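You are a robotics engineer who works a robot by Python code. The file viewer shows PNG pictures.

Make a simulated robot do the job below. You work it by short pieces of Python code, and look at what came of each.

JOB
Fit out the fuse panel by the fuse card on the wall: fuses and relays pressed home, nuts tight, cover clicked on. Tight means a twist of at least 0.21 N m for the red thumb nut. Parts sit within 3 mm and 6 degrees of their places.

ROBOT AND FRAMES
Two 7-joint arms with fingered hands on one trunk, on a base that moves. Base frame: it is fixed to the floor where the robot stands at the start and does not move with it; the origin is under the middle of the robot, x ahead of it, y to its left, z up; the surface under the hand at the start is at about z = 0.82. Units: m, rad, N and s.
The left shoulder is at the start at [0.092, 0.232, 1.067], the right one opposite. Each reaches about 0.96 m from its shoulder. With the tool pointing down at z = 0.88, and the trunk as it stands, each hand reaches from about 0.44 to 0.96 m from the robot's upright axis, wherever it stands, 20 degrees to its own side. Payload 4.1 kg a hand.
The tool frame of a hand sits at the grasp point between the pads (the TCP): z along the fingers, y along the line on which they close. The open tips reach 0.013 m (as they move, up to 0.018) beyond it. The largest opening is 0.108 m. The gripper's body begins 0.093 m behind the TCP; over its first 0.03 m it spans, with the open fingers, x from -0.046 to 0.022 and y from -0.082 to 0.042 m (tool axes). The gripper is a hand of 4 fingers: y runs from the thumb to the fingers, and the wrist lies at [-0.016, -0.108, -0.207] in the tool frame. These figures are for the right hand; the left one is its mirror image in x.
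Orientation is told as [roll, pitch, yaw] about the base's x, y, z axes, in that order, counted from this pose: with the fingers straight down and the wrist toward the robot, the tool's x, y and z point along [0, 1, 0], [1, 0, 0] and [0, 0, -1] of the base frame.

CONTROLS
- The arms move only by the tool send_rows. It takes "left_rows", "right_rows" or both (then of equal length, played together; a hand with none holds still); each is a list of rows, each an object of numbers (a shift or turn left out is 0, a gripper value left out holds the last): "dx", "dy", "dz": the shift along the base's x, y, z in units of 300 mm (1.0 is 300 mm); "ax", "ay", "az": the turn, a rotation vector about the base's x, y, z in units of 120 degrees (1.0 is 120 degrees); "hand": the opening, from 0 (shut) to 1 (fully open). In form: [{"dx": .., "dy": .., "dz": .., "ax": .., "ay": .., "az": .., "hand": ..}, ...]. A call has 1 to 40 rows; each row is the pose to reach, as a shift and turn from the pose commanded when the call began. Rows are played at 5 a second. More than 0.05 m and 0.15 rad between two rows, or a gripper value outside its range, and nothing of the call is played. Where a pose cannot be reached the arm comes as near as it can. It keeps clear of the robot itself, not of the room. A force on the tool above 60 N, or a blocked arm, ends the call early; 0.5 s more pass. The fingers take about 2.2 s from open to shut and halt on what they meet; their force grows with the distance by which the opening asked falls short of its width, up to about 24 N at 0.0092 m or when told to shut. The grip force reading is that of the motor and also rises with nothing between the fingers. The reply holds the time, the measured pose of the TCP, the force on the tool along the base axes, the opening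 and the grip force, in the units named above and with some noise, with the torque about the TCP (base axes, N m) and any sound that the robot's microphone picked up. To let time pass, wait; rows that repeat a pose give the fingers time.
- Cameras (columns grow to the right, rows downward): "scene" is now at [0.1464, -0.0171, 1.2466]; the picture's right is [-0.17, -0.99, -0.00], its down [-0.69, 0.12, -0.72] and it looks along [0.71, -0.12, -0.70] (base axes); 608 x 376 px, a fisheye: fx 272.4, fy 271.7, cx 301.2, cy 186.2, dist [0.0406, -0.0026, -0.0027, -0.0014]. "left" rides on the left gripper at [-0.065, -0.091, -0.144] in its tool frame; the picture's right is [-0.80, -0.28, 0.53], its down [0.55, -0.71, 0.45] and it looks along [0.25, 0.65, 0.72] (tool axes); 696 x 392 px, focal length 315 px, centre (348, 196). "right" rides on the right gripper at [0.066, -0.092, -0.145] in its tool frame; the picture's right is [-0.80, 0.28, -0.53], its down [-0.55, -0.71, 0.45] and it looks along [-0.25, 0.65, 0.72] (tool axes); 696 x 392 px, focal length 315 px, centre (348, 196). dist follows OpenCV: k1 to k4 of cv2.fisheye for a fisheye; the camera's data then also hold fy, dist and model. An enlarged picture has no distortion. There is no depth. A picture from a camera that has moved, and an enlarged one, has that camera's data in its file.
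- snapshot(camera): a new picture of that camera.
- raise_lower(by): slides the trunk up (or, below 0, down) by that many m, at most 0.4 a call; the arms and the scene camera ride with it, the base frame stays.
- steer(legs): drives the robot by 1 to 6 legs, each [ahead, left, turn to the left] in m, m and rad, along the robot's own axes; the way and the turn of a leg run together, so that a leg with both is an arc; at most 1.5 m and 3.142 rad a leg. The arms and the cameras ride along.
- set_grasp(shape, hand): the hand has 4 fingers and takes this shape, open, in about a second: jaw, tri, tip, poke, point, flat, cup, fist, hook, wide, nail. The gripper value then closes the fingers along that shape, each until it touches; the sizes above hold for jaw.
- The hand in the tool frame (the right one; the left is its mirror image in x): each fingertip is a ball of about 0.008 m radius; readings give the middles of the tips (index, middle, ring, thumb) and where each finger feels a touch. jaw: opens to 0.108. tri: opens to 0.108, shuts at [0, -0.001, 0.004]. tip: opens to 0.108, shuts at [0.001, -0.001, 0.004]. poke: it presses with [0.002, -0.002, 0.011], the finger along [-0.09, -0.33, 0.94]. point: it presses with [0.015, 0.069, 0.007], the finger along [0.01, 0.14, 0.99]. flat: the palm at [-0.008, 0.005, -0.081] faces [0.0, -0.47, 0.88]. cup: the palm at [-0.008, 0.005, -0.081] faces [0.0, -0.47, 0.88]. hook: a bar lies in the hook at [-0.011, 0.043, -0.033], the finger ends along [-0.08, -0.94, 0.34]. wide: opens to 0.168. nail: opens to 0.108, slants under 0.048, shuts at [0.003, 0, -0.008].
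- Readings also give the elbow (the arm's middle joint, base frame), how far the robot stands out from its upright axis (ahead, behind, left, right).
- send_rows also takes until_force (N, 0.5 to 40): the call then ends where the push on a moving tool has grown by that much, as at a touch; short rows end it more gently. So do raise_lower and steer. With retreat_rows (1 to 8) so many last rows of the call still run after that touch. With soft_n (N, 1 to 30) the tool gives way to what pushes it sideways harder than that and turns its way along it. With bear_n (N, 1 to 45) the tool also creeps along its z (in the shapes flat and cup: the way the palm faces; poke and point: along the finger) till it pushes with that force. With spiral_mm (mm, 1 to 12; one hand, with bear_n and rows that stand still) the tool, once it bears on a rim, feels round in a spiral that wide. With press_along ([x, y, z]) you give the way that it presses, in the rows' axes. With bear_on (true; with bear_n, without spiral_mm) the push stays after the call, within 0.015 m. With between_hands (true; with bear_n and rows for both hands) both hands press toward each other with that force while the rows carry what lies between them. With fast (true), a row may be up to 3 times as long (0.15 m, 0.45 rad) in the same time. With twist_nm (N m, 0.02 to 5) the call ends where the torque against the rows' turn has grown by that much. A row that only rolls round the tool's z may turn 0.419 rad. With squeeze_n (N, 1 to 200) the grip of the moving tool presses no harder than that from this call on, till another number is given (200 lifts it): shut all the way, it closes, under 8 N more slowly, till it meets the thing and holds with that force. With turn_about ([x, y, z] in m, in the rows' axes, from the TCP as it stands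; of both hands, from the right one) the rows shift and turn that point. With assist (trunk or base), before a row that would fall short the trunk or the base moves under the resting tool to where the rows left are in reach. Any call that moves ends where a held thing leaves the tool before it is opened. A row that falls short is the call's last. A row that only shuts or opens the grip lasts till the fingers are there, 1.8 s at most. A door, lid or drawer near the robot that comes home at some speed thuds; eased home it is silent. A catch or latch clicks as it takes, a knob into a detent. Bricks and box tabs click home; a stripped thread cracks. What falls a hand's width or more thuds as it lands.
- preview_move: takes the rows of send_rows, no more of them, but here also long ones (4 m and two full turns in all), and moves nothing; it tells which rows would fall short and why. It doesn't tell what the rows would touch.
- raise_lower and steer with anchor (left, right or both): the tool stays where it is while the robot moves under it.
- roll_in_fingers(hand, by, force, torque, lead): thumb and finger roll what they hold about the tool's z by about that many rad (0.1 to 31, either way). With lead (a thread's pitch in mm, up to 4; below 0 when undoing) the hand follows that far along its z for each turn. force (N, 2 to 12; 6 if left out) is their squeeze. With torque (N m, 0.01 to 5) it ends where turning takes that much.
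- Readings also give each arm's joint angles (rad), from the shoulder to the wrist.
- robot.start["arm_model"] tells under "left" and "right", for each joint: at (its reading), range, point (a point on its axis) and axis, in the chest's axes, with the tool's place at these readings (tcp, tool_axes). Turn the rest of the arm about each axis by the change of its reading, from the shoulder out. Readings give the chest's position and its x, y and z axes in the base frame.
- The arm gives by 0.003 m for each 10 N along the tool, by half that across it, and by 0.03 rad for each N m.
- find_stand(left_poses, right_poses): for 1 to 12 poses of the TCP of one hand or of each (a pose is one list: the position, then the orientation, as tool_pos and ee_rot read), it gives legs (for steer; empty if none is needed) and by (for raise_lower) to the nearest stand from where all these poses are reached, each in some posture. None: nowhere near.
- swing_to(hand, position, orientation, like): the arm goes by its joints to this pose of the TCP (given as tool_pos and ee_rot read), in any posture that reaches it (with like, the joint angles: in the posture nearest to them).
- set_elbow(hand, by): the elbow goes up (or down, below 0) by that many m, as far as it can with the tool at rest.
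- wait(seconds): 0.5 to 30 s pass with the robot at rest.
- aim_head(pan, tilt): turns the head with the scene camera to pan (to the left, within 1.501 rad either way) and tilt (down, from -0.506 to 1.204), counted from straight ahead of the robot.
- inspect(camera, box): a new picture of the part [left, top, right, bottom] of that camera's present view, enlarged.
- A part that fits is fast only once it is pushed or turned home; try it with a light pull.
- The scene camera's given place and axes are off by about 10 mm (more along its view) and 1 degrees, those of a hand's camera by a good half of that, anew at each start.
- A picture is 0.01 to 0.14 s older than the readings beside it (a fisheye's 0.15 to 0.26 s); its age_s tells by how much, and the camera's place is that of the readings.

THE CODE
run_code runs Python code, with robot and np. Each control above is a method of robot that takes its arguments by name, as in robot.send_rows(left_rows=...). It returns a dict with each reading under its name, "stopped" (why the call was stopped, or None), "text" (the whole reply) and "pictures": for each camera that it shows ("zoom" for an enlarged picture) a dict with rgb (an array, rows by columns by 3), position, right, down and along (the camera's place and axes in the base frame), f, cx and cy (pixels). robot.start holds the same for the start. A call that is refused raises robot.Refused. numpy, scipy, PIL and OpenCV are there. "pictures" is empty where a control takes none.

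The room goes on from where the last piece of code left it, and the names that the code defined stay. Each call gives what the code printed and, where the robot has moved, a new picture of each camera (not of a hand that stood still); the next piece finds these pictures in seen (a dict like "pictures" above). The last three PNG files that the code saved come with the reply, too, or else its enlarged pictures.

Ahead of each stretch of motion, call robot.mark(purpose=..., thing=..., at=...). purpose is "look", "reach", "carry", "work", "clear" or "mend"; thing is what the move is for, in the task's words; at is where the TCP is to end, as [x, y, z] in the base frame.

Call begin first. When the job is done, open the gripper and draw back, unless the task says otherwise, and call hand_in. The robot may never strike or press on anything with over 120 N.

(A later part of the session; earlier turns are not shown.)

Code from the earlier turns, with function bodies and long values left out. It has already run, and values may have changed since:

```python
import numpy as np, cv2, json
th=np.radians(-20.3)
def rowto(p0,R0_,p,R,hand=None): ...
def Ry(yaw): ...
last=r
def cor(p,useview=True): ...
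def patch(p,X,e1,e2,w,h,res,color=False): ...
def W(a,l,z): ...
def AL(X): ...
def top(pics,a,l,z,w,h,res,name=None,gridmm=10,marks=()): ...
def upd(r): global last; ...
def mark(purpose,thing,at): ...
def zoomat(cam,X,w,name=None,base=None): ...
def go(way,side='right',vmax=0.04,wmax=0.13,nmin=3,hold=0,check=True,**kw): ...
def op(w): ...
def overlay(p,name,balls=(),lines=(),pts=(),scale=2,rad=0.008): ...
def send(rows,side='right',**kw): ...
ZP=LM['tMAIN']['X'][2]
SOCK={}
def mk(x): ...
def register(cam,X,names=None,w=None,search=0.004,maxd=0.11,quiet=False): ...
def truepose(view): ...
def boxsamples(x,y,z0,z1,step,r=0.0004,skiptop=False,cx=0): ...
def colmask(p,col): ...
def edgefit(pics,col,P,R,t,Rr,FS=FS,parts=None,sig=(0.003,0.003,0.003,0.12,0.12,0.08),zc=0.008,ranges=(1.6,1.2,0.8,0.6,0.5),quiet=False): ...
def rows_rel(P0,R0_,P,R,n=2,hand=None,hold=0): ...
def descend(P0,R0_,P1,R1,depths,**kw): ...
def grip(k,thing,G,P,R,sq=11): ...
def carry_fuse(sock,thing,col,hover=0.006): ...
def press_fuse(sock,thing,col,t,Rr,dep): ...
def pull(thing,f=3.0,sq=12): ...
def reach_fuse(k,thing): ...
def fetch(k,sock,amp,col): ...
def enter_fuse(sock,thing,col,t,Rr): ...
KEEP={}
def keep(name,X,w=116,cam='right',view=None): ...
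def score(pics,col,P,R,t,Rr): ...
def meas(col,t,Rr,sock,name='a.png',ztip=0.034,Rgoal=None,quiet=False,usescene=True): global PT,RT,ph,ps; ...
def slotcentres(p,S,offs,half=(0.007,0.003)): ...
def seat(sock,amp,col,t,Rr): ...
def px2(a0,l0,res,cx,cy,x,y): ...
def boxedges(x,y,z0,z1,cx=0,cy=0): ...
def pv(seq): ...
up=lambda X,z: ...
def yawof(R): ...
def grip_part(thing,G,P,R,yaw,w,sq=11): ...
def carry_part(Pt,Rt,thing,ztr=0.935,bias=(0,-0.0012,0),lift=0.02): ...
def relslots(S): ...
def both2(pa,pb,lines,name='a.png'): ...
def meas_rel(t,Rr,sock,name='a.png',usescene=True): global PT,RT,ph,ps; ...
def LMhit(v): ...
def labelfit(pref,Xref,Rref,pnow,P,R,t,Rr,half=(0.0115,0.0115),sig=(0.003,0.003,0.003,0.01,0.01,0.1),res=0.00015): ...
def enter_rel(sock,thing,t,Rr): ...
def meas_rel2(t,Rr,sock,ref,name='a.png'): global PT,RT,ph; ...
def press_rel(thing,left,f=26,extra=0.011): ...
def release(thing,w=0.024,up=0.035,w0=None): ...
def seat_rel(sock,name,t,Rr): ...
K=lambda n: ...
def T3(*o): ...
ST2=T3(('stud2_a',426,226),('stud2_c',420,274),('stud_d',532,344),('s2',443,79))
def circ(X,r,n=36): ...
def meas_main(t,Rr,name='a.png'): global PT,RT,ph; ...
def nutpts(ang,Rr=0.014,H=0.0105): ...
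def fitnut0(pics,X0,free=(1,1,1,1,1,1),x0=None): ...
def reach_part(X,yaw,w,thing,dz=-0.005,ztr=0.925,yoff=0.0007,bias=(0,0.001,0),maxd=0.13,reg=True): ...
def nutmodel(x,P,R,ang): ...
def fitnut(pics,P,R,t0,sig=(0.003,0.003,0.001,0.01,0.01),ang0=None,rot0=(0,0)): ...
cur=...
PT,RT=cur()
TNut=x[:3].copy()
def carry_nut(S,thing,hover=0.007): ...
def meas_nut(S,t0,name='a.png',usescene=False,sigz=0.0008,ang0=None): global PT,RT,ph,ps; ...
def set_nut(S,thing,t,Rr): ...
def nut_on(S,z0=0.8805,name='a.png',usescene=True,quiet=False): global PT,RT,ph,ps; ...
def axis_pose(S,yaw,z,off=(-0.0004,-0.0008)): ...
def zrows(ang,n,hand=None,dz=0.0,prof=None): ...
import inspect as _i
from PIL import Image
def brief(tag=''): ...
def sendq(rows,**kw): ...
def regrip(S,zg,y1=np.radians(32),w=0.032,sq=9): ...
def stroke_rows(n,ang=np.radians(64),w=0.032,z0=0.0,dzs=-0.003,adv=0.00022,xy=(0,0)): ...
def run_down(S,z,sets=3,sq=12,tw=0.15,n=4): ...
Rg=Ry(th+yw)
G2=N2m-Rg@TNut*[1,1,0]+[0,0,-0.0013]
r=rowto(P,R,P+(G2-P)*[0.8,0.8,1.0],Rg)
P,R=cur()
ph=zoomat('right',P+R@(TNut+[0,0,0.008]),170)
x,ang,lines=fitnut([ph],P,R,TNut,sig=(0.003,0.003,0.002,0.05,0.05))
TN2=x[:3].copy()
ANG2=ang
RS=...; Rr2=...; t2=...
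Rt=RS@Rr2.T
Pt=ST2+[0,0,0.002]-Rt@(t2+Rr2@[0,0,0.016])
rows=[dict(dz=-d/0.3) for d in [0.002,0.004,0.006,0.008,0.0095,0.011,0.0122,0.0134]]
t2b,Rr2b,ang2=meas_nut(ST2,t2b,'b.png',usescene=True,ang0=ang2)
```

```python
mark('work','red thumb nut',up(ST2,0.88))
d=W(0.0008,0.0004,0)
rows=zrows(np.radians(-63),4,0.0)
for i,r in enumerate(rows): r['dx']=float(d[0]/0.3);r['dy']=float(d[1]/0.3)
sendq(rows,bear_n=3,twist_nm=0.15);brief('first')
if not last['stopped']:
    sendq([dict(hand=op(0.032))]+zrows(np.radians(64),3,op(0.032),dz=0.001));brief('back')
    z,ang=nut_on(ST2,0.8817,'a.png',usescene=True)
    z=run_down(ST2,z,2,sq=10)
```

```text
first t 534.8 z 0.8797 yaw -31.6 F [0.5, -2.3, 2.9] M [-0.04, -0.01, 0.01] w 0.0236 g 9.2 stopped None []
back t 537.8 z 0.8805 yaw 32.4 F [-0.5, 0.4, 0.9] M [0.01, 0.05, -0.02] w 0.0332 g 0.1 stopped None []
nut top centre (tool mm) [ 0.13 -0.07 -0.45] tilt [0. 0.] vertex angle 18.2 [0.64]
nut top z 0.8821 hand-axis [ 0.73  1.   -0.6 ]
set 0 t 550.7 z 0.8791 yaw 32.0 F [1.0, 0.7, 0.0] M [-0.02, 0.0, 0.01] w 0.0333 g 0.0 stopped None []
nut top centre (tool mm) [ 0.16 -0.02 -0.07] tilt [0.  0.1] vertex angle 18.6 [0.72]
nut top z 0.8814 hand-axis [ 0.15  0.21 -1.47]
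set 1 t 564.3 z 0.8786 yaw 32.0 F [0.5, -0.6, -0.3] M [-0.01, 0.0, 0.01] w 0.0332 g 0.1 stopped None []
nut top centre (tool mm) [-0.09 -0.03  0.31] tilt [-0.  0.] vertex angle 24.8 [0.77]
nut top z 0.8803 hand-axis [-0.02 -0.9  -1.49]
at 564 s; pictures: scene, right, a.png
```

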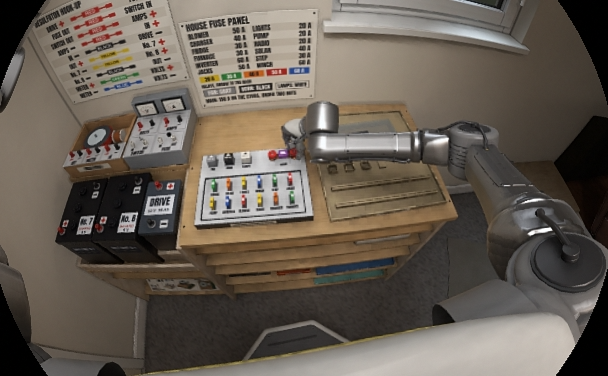

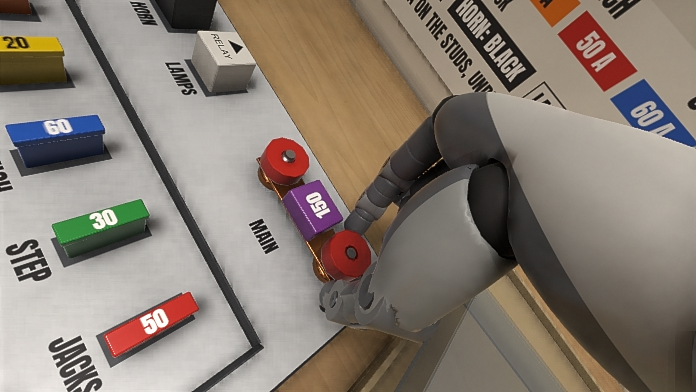

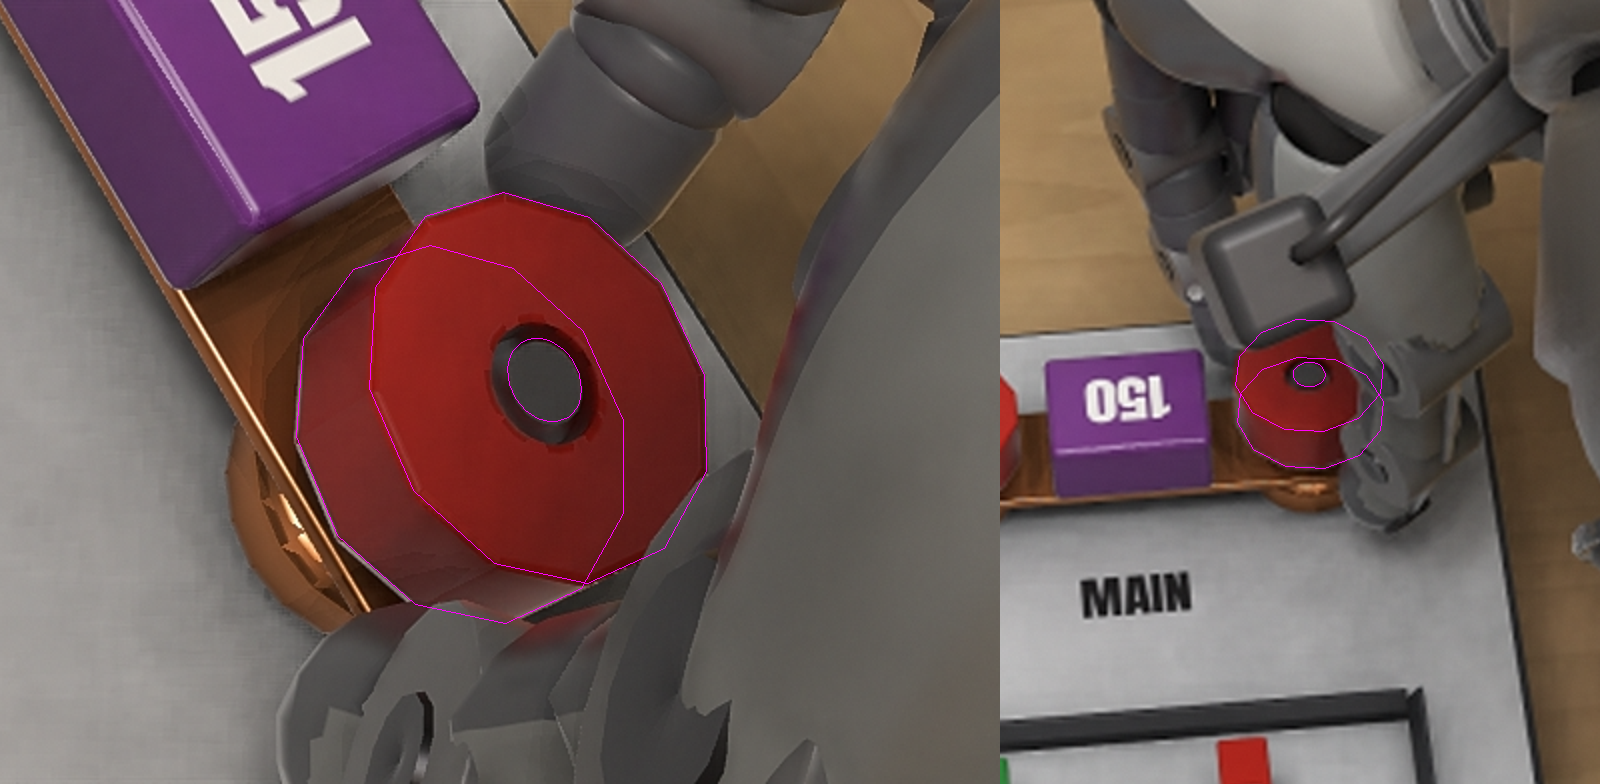

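```python
z=run_down(ST2,z,3,sq=12)
```

```text
set 0 t 577.3 z 0.8792 yaw 32.1 F [-0.6, -0.2, 0.9] M [0.03, 0.01, -0.03] w 0.0335 g 0.1 stopped None []
nut top centre (tool mm) [-0.1  -0.04 -0.16] tilt [0.  0.1] vertex angle 22.4 [0.74]
nut top z 0.8797 hand-axis [ 0.52  0.58 -1.77]
set 1 t 589.9 z 0.8765 yaw 32.1 F [-0.5, 0.3, -1.0] M [0.02, 0.03, -0.01] w 0.0329 g 0.0 stopped None []
nut top centre (tool mm) [-0.03 -0.07 -0.25] tilt [ 0. -0.] vertex angle 9.7 [0.65]
nut top z 0.8791 hand-axis [ 0.47  0.3  -2.57]
set 2 t 602.9 z 0.8751 yaw 32.0 F [0.2, 0.3, 0.4] M [-0.04, 0.0, 0.01] w 0.0338 g 0.0 stopped None []
nut top centre (tool mm) [0.07 0.02 0.06] tilt [0.1 0. ] vertex angle 2.8 [0.71]
nut top z 0.8783 hand-axis [ 0.01  0.78 -4.18]
at 603 s; pictures: scene, right, a.png
```

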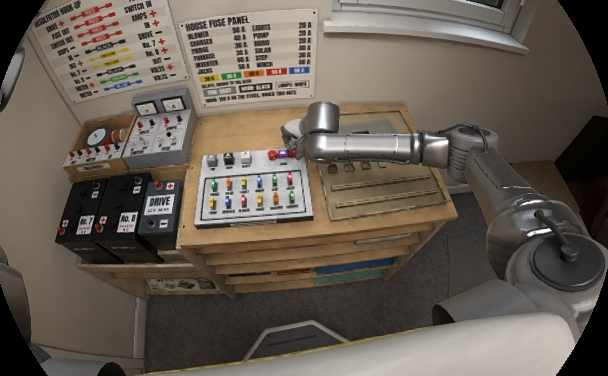

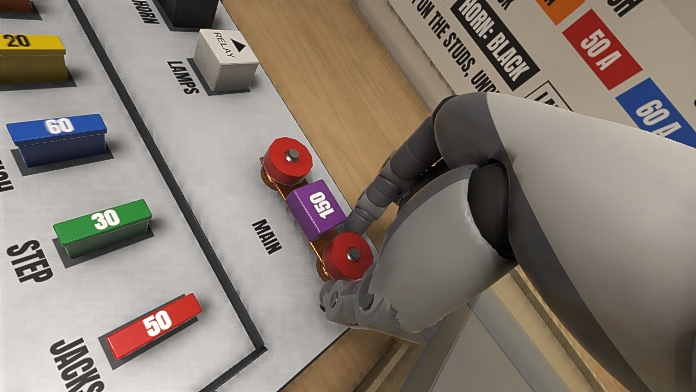

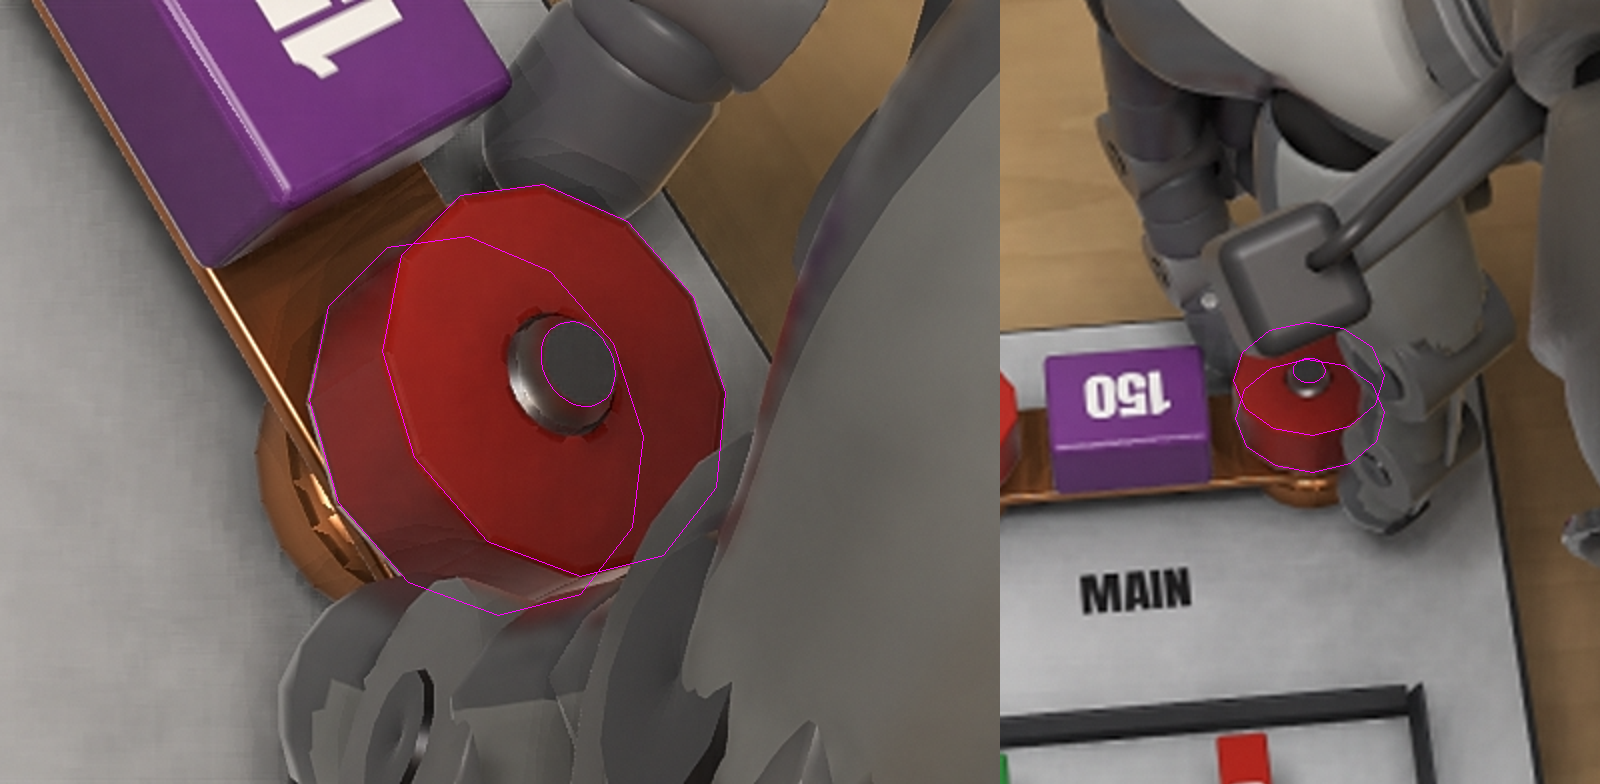

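```python
z=run_down(ST2,z,1,sq=12,n=3)
def firm_stroke(S,z,n=10):
    Pt,Rt=axis_pose(S,yawof(RT),z-0.0018,off=(-0.0002,-0.0006));d=(Pt-PT)*0.7
    rr=dict(dx=float(d[0]/0.3),dy=float(d[1]/0.3),dz=float(d[2]/0.3))
    rows=[dict(rr,hand=op(0.030)),dict(rr,hand=0.0)]
    for r in zrows(np.radians(-62),n,0.0,dz=-0.001): rows.append(dict(rr,az=r['az'],dz=rr['dz']+r['dz'],hand=0.0))
    mark('work','red thumb nut',up(S,z-0.003));sendq(rows,squeeze_n=200,twist_nm=0.28);brief('firm')
    z2,ang=nut_on(S,z-0.0002,'a.png',usescene=False)
    if not last['stopped'] and last['right_moment'][2]<0.12:
        sendq([dict(hand=op(0.032))]+zrows(np.radians(62),3,op(0.032),dz=0.001));brief('back')
        z2,ang=nut_on(S,z2,'a.png',usescene=False);return z2,False
    return z2,True
if not last['stopped']:
    for k in range(4):
        z,done=firm_stroke(ST2,z)
        if done: break
print([l for l in last['text'].split('\n') if 'right_' in l])
```

```text
set 0 t 613.4 z 0.8745 yaw 31.9 F [0.2, 1.4, 1.0] M [-0.06, 0.0, 0.01] w 0.0324 g 0.1 stopped None []
nut top centre (tool mm) [-0.01  0.   -0.04] tilt [ 0. -0.] vertex angle 3.4 [0.81]
nut top z 0.8775 hand-axis [-0.98 -0.81 -4.93]
firm t 616.9 z 0.8738 yaw -29.5 F [0.0, -2.8, 1.6] M [-0.03, -0.03, 0.21] w 0.0199 g 23.9 stopped None []
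nut top centre (tool mm) [0.14 0.12 0.15] tilt [-0.1 -0.1] vertex angle 5.0 [0.55]
nut top z 0.8771 hand-axis [-0.44 -0.62 -4.56]
['right_tool_pos: [0.629, -0.0636, 0.8738]', 'right_ee_rot: [0.007, 0.003, -0.869]', 'right_ft_force: [0.0, -2.8, 1.6]', 'right_moment: [-0.03, -0.03, 0.21]', 'right_gripper_width: 0.0199', 'right_grip_force: 23.9', 'right_shape: tip', 'right_fingertips: [[0.0019, 0.0177, 0.0043], [-0.0084, -0.0032, -0.0639], [-0.0275, -0.0055, -0.0709], [-0.0008, -0.0171, 0.0036]]', 'right_touch: [[0.0006, 0.0148, 0.0036], -, -, [0.0014, -0.0131, 0.0028]]', 'right_joint angles: [0.82, 0.438, -1.124, 1.487, 0.288, -1.585, 1.763]', 'right_elbow: [0.2671, -0.1936, 1.0964]']
at 617 s; pictures: scene, right, a.png
```

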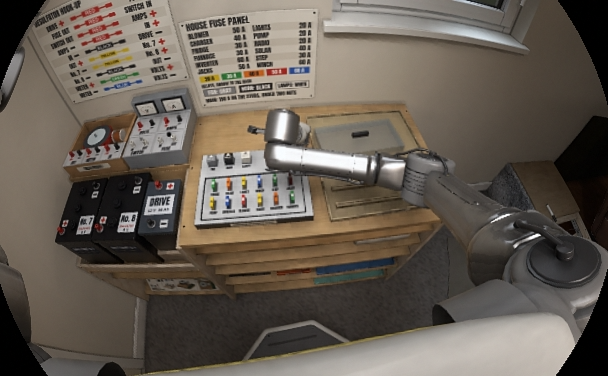

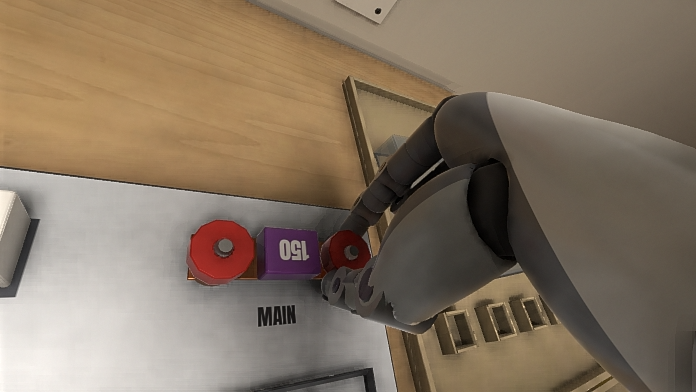

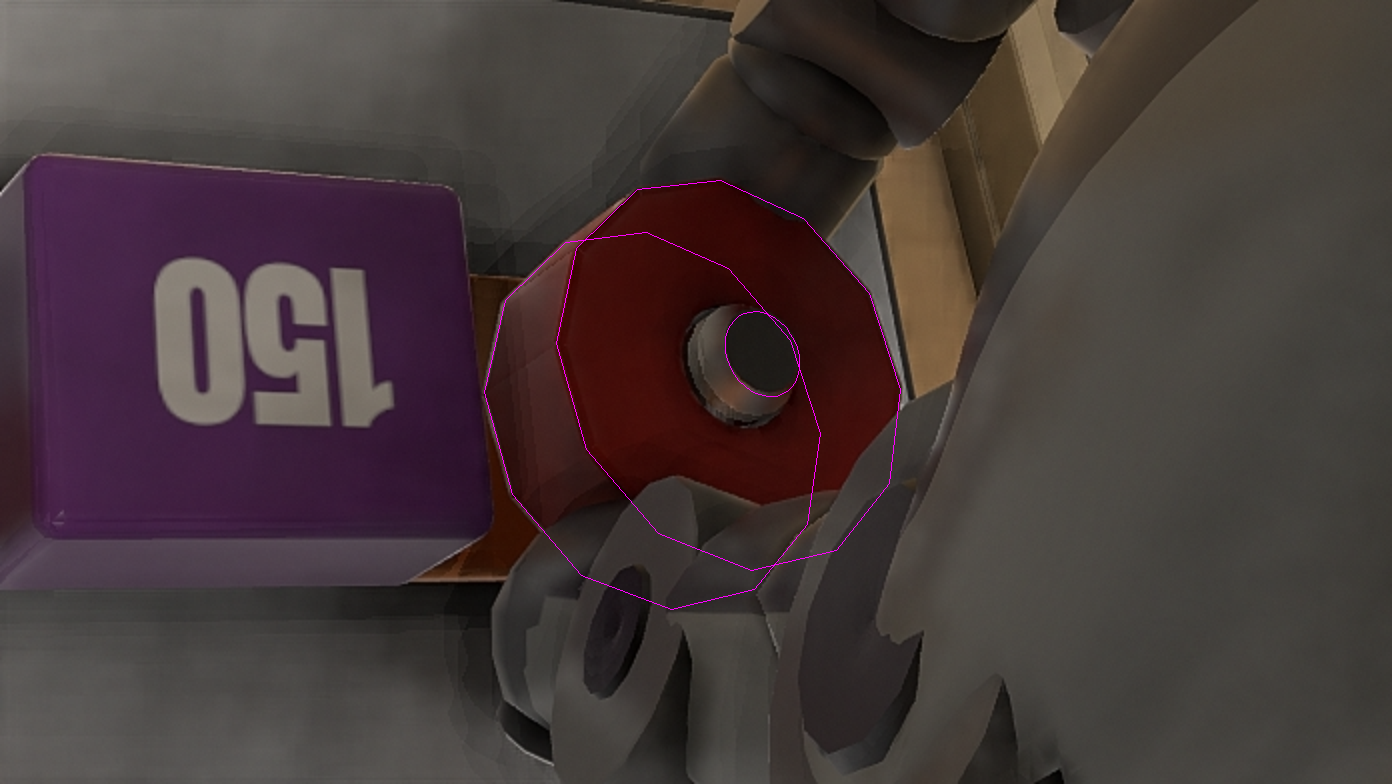

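```python
mark('work','red thumb nut',up(ST2,0.8750))
y1=np.radians(12);Pt,Rt=axis_pose(ST2,y1,0.8752,off=(-0.0002,-0.0006))
Fb=np.array(last['right_ft_force']);P0=PT-Fb*[0.0002,0.0002,0.0005]
d=Pt-P0;a=y1-yawof(RT);print(d*1000)
rows=[dict(hand=op(0.032))]
for s in (1/3,2/3,1): rows.append(dict(dx=float(d[0]*s/0.3),dy=float(d[1]*s/0.3),dz=float(d[2]*s/0.3),az=float(a*s/np.radians(120)),hand=op(0.032)))
sendq(rows);brief('back')
z,ang=nut_on(ST2,0.877,'b.png',usescene=False)
Pt,Rt=axis_pose(ST2,yawof(RT),0.8752,off=(-0.0002,-0.0006));d=(Pt-PT)*0.7
rr=dict(dx=float(d[0]/0.3),dy=float(d[1]/0.3),dz=float(d[2]/0.3))
sendq([dict(rr,hand=op(0.029)),dict(rr,hand=0.0)],squeeze_n=200);brief('grip')
sendq(zrows(np.radians(-40),12,0.0,dz=-0.0005),twist_nm=0.28);brief('twist');print([l for l in last['text'].split('\n') if 'right_' in l])
z,ang=nut_on(ST2,z,'a.png',usescene=False)
```

```text
[ 1.2525 -0.016   0.6263]
back t 619.0 z 0.8753 yaw 11.7 F [-0.5, -0.5, -0.5] M [-0.02, 0.02, -0.04] w 0.0319 g 0.0 stopped None []
nut top centre (tool mm) [ 0.25  0.1  -0.08] tilt [0. 0.] vertex angle 3.6 [0.65]
nut top z 0.8771 hand-axis [ 0.46  0.86 -4.83]
grip t 620.1 z 0.8751 yaw 11.5 F [-1.7, -2.4, 0.7] M [0.01, -0.03, -0.03] w 0.0269 g 23.8 stopped None []
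twist t 625.1 z 0.8745 yaw -27.4 F [2.0, -2.4, 0.1] M [-0.02, -0.05, 0.31] w 0.021 g 24.0 stopped None []
['right_tool_pos: [0.6316, -0.063, 0.8745]', 'right_ee_rot: [0.014, 0.003, -0.833]', 'right_ft_force: [2.0, -2.4, 0.1]', 'right_moment: [-0.02, -0.05, 0.31]', 'right_gripper_width: 0.021', 'right_grip_force: 24.0', 'right_shape: tip', 'right_fingertips: [[0.0019, 0.0173, 0.0038], [-0.0086, -0.0034, -0.0627], [-0.0273, -0.0051, -0.0711], [0.0001, -0.0182, 0.0033]]', 'right_touch: [[0.001, 0.0129, 0.0047], -, -, [-0.0001, -0.0131, 0.0033]]', 'right_joint angles: [0.826, 0.456, -1.141, 1.501, 0.297, -1.555, 1.752]', 'right_elbow: [0.2644, -0.1994, 1.1011]']
nut top centre (tool mm) [0.03 0.01 0.48] tilt [-0. -0.] vertex angle 12.8 [0.52]
nut top z 0.8766 hand-axis [ 0.82 -0.37 -5.32]
at 625 s; pictures: scene, b.png, a.png
```

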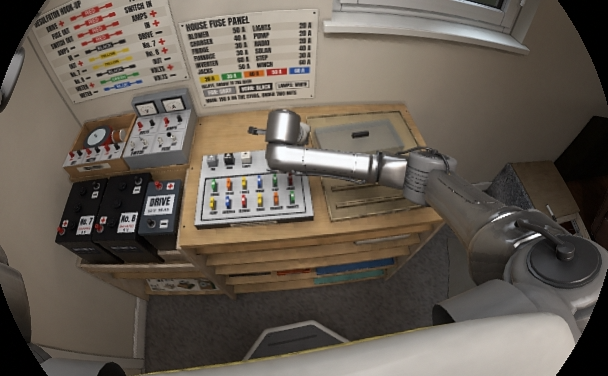

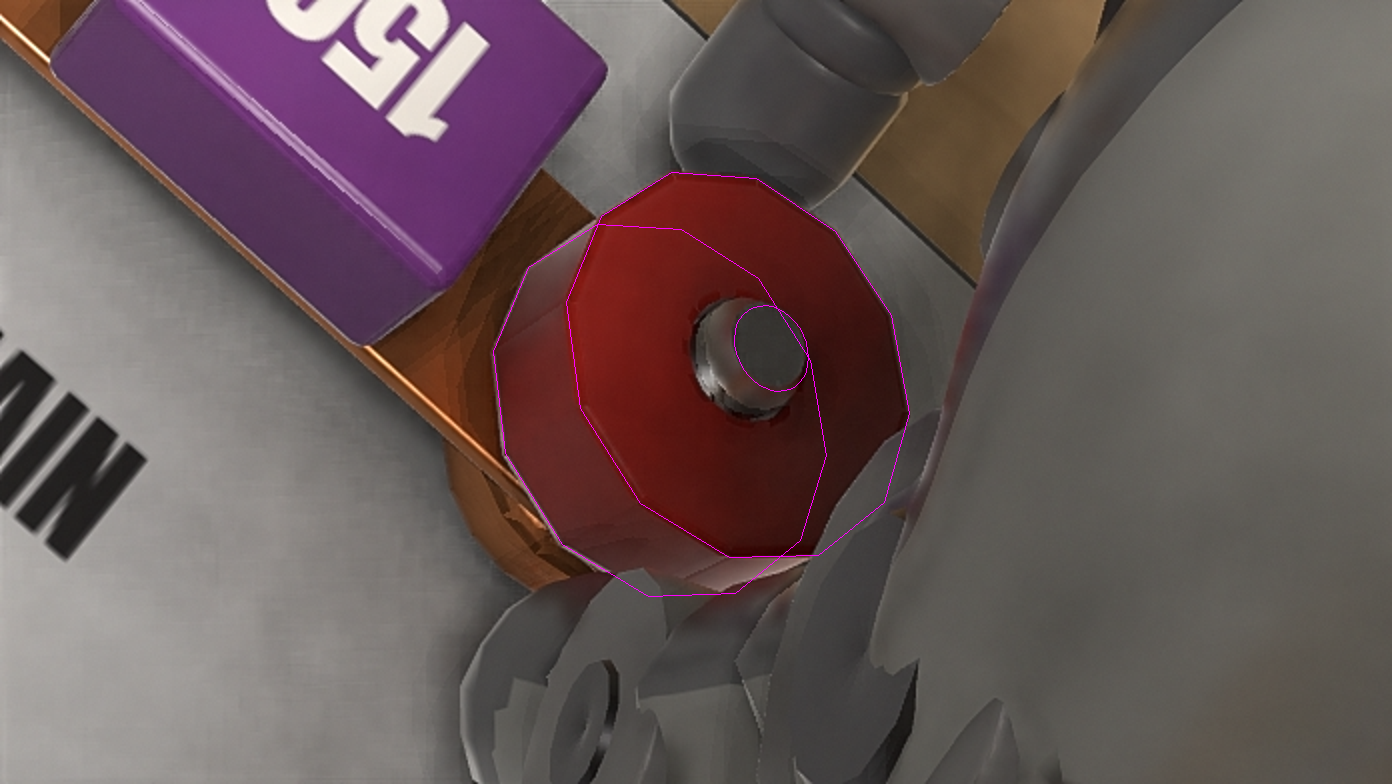

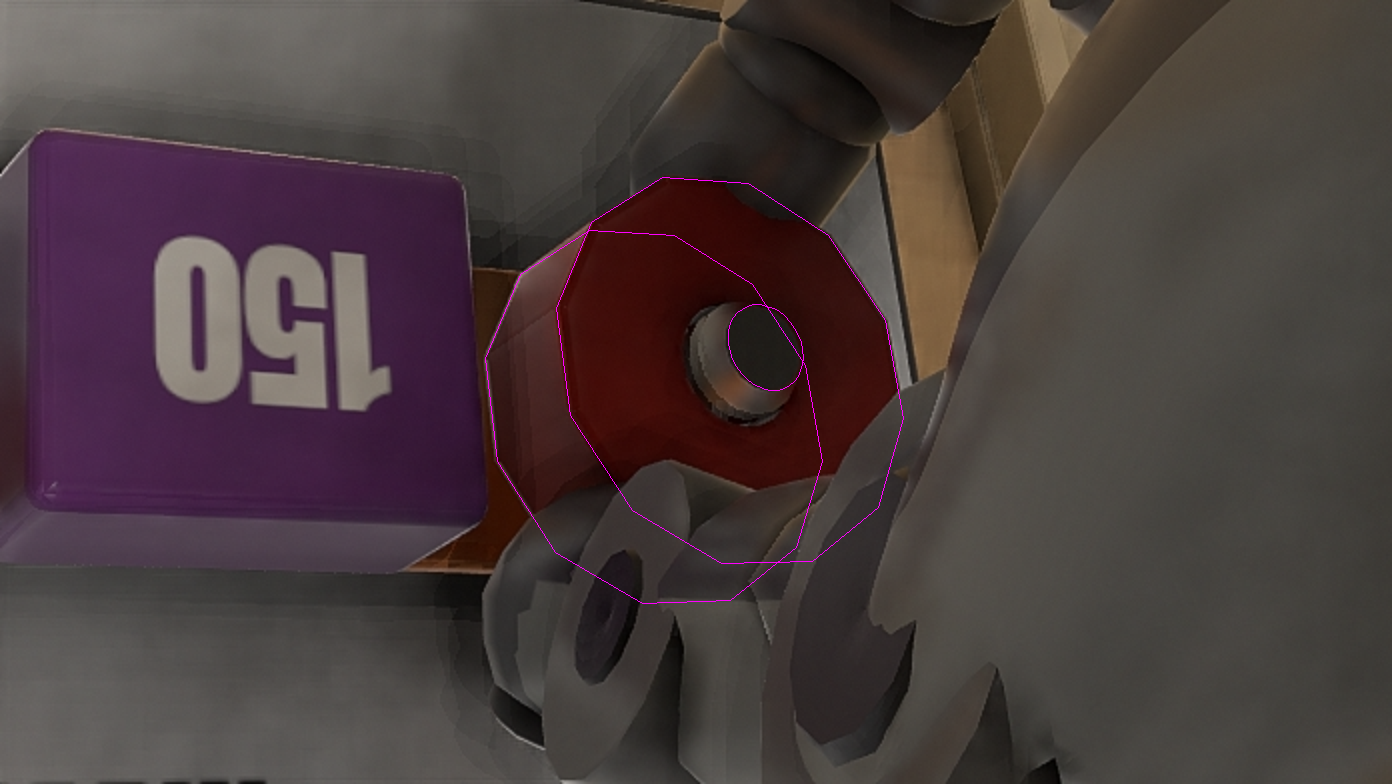

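```python
Ms=[last['right_moment'][2]]
for k in range(3):
    upd(robot.wait(seconds=0.5));Ms.append(last['right_moment'][2])
print(Ms,np.mean(Ms));brief()
```

```text
[0.31, 0.28, 0.26, 0.3] 0.28750000000000003
 t 626.6 z 0.8744 yaw -27.6 F [3.6, -1.7, 0.0] M [-0.01, -0.01, 0.3] w 0.0209 g 23.8 stopped None []
at 627 s; pictures: scene
```

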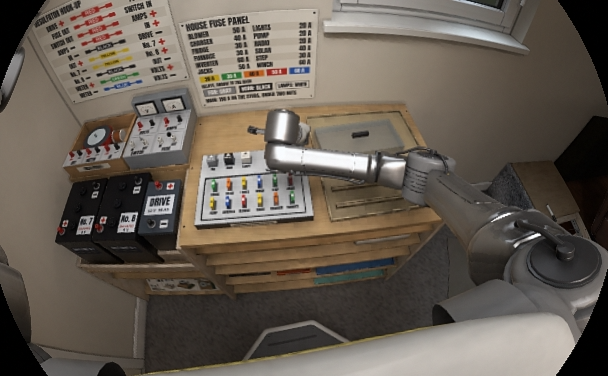

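```python
im=Image.new('RGB',(1216,1216))
for k,(n,xy) in enumerate([('fr_BL',(0,0)),('fr_BR',(608,0)),('fr_FL',(0,608)),('fr_FR',(608,608))]): im.paste(Image.fromarray(KEEP[n]['rgb']),xy)
im.save('a.png')
im=Image.new('RGB',(1216,1216))
for k,(n,xy) in enumerate([('cov2',(0,0)),('cov2h',(608,0)),('cov2L',(0,608)),('cov2R',(608,608))]): im.paste(Image.fromarray(KEEP[n]['rgb']),xy)
im.save('b.png')
p=zoomat('right',W(0.552,0.16,0.856),130);p['view']=ph['view'];KEEP['fr_BR_h']=p
Image.fromarray(p['rgb']).resize((1392,784),Image.BICUBIC).save('c.png')
```

```text
at 627 s; pictures: a.png, b.png, c.png
```

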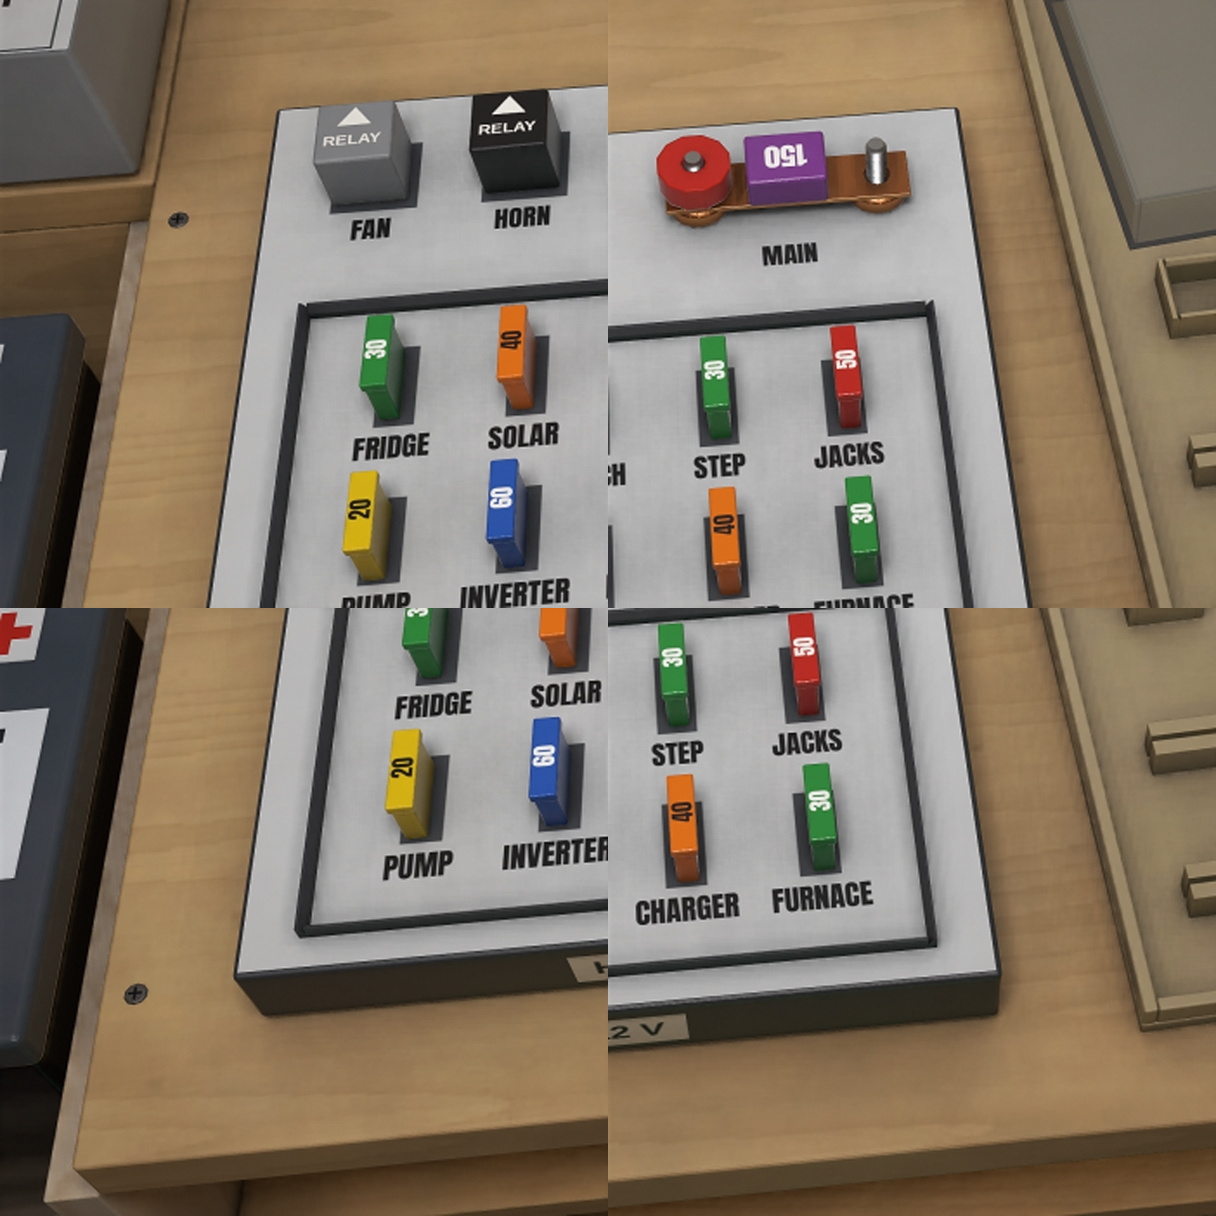

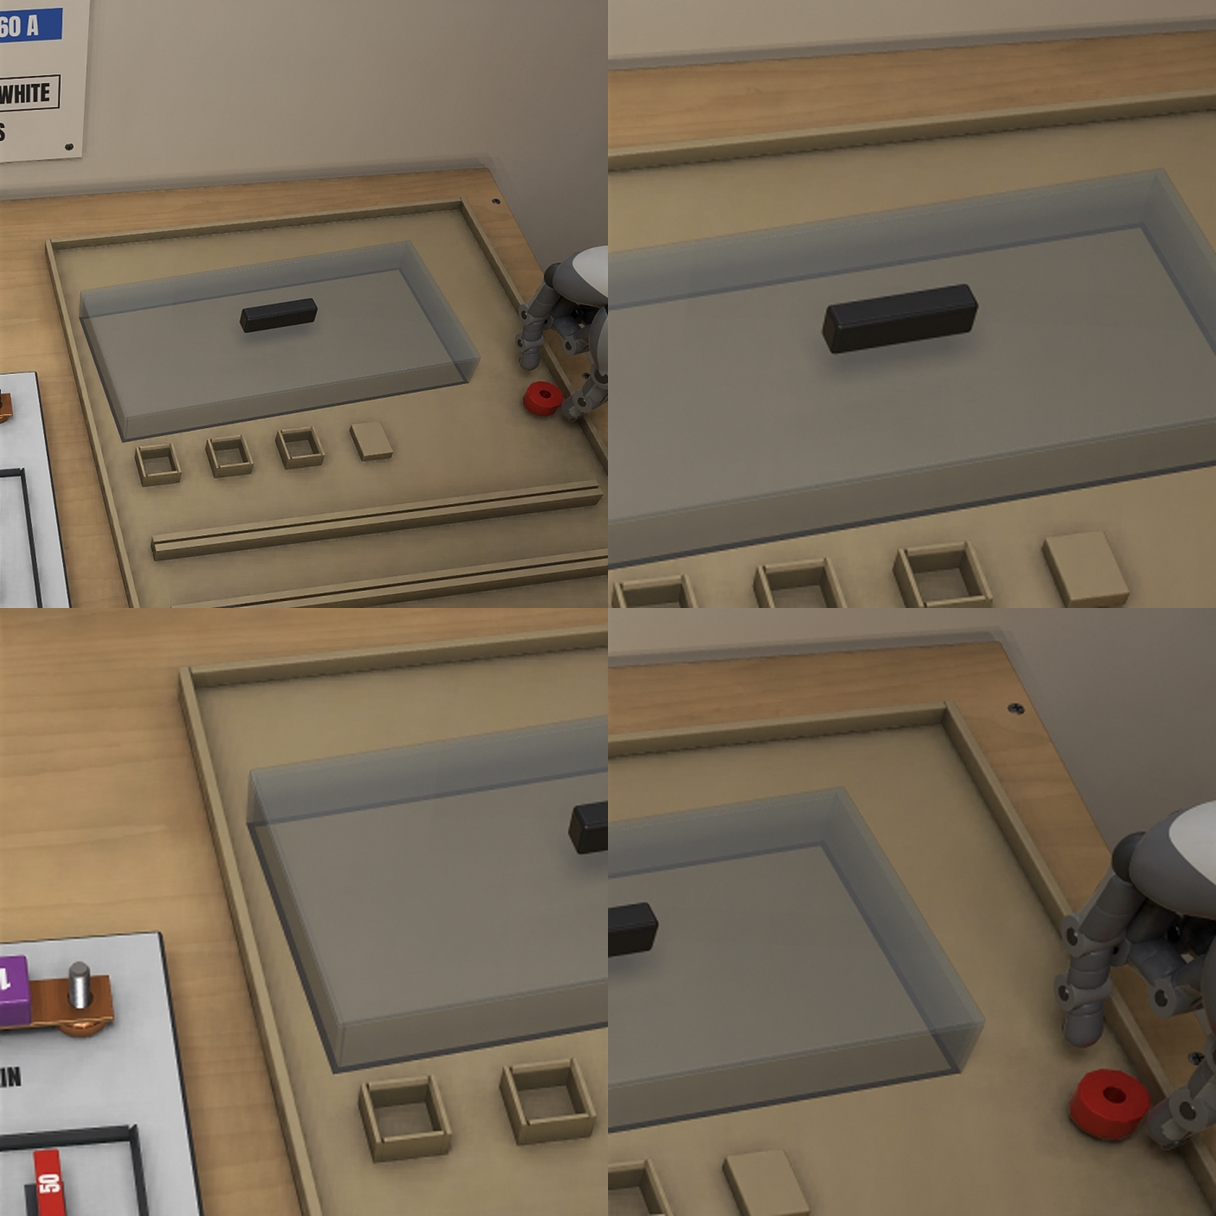

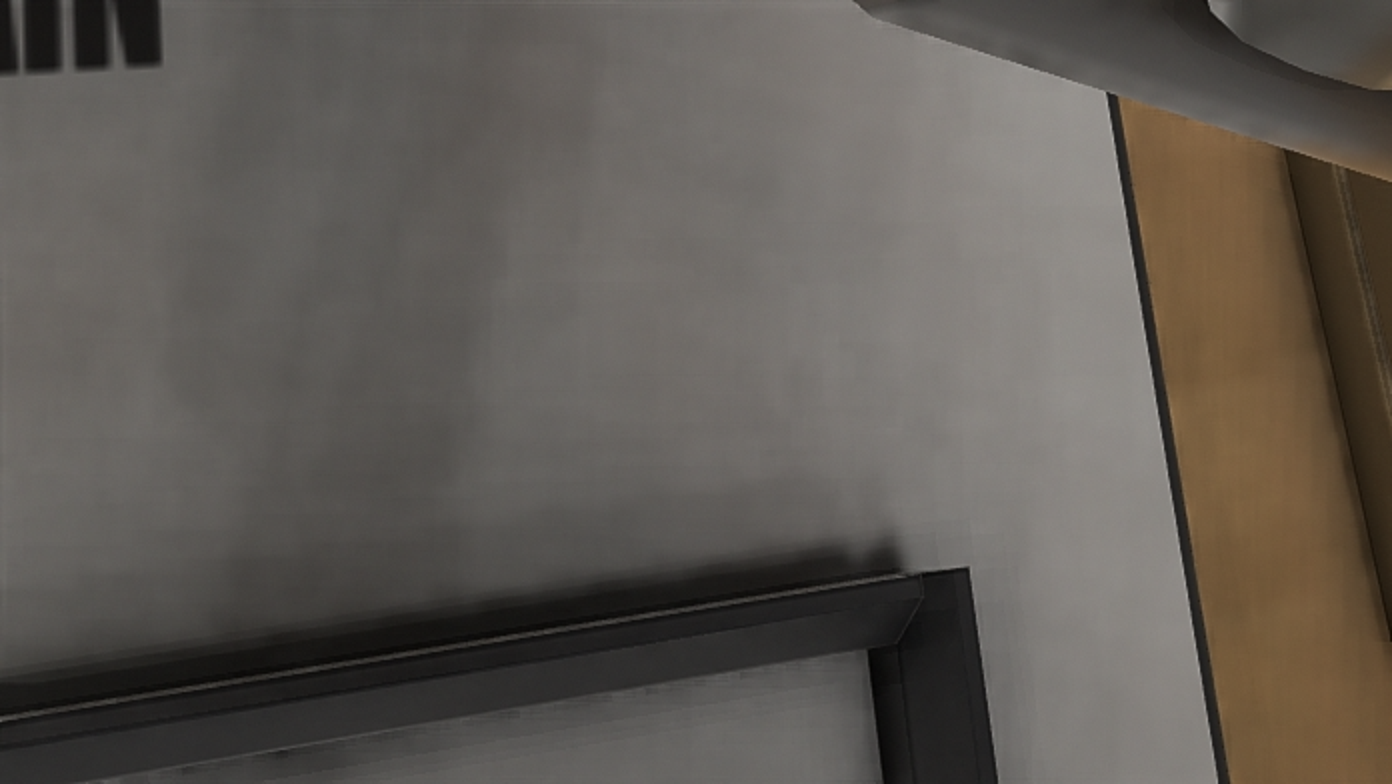

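```python
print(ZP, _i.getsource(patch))
ims=[]
for n,a,l in [('fr_BL',0.55,0.435),('fr_BR',0.55,0.152),('fr_FL',0.415,0.435),('fr_FR',0.415,0.152)]:
    top([cor(KEEP[n])],a,l,ZP,0.025,0.025,0.00008,'t.png',5);ims.append(Image.open('t.png').copy())
w_=ims[0].size[0];im=Image.new('RGB',(2*w_,2*w_))
for k,I in enumerate(ims): im.paste(I,((k%2)*w_,(k//2)*w_))
im.save('a.png')
top([cor(KEEP['fr_BR_h'])],0.55,0.152,ZP,0.025,0.025,0.00008,'b.png',5)
print({k:np.round(AL(v),4) for k,v in SOCK.items()})
print(AL(cor(KEEP['fr_BR_h'])['position']),AL(cor(KEEP['fr_BR'])['position']))
```

```text
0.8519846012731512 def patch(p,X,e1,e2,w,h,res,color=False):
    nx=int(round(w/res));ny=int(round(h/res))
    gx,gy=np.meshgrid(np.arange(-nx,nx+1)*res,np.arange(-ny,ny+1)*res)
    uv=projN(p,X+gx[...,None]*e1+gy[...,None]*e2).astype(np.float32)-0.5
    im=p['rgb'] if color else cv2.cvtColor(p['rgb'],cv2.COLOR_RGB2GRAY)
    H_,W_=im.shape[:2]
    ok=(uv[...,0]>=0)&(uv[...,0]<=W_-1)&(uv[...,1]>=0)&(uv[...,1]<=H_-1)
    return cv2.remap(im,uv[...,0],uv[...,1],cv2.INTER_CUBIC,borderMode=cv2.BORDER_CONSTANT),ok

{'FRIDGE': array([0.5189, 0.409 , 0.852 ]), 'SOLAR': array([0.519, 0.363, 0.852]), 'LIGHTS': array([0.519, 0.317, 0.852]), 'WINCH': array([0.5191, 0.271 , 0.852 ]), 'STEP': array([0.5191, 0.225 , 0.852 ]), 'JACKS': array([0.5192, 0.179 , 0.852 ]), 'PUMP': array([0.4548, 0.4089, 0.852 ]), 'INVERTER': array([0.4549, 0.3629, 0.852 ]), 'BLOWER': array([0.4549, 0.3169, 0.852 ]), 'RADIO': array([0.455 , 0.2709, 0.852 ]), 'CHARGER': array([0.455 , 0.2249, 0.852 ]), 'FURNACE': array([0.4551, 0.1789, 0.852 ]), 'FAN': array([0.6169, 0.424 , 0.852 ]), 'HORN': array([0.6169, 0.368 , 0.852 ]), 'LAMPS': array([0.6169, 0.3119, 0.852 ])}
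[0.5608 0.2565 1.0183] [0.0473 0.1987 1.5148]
at 627 s; pictures: t.png, a.png, b.png
```

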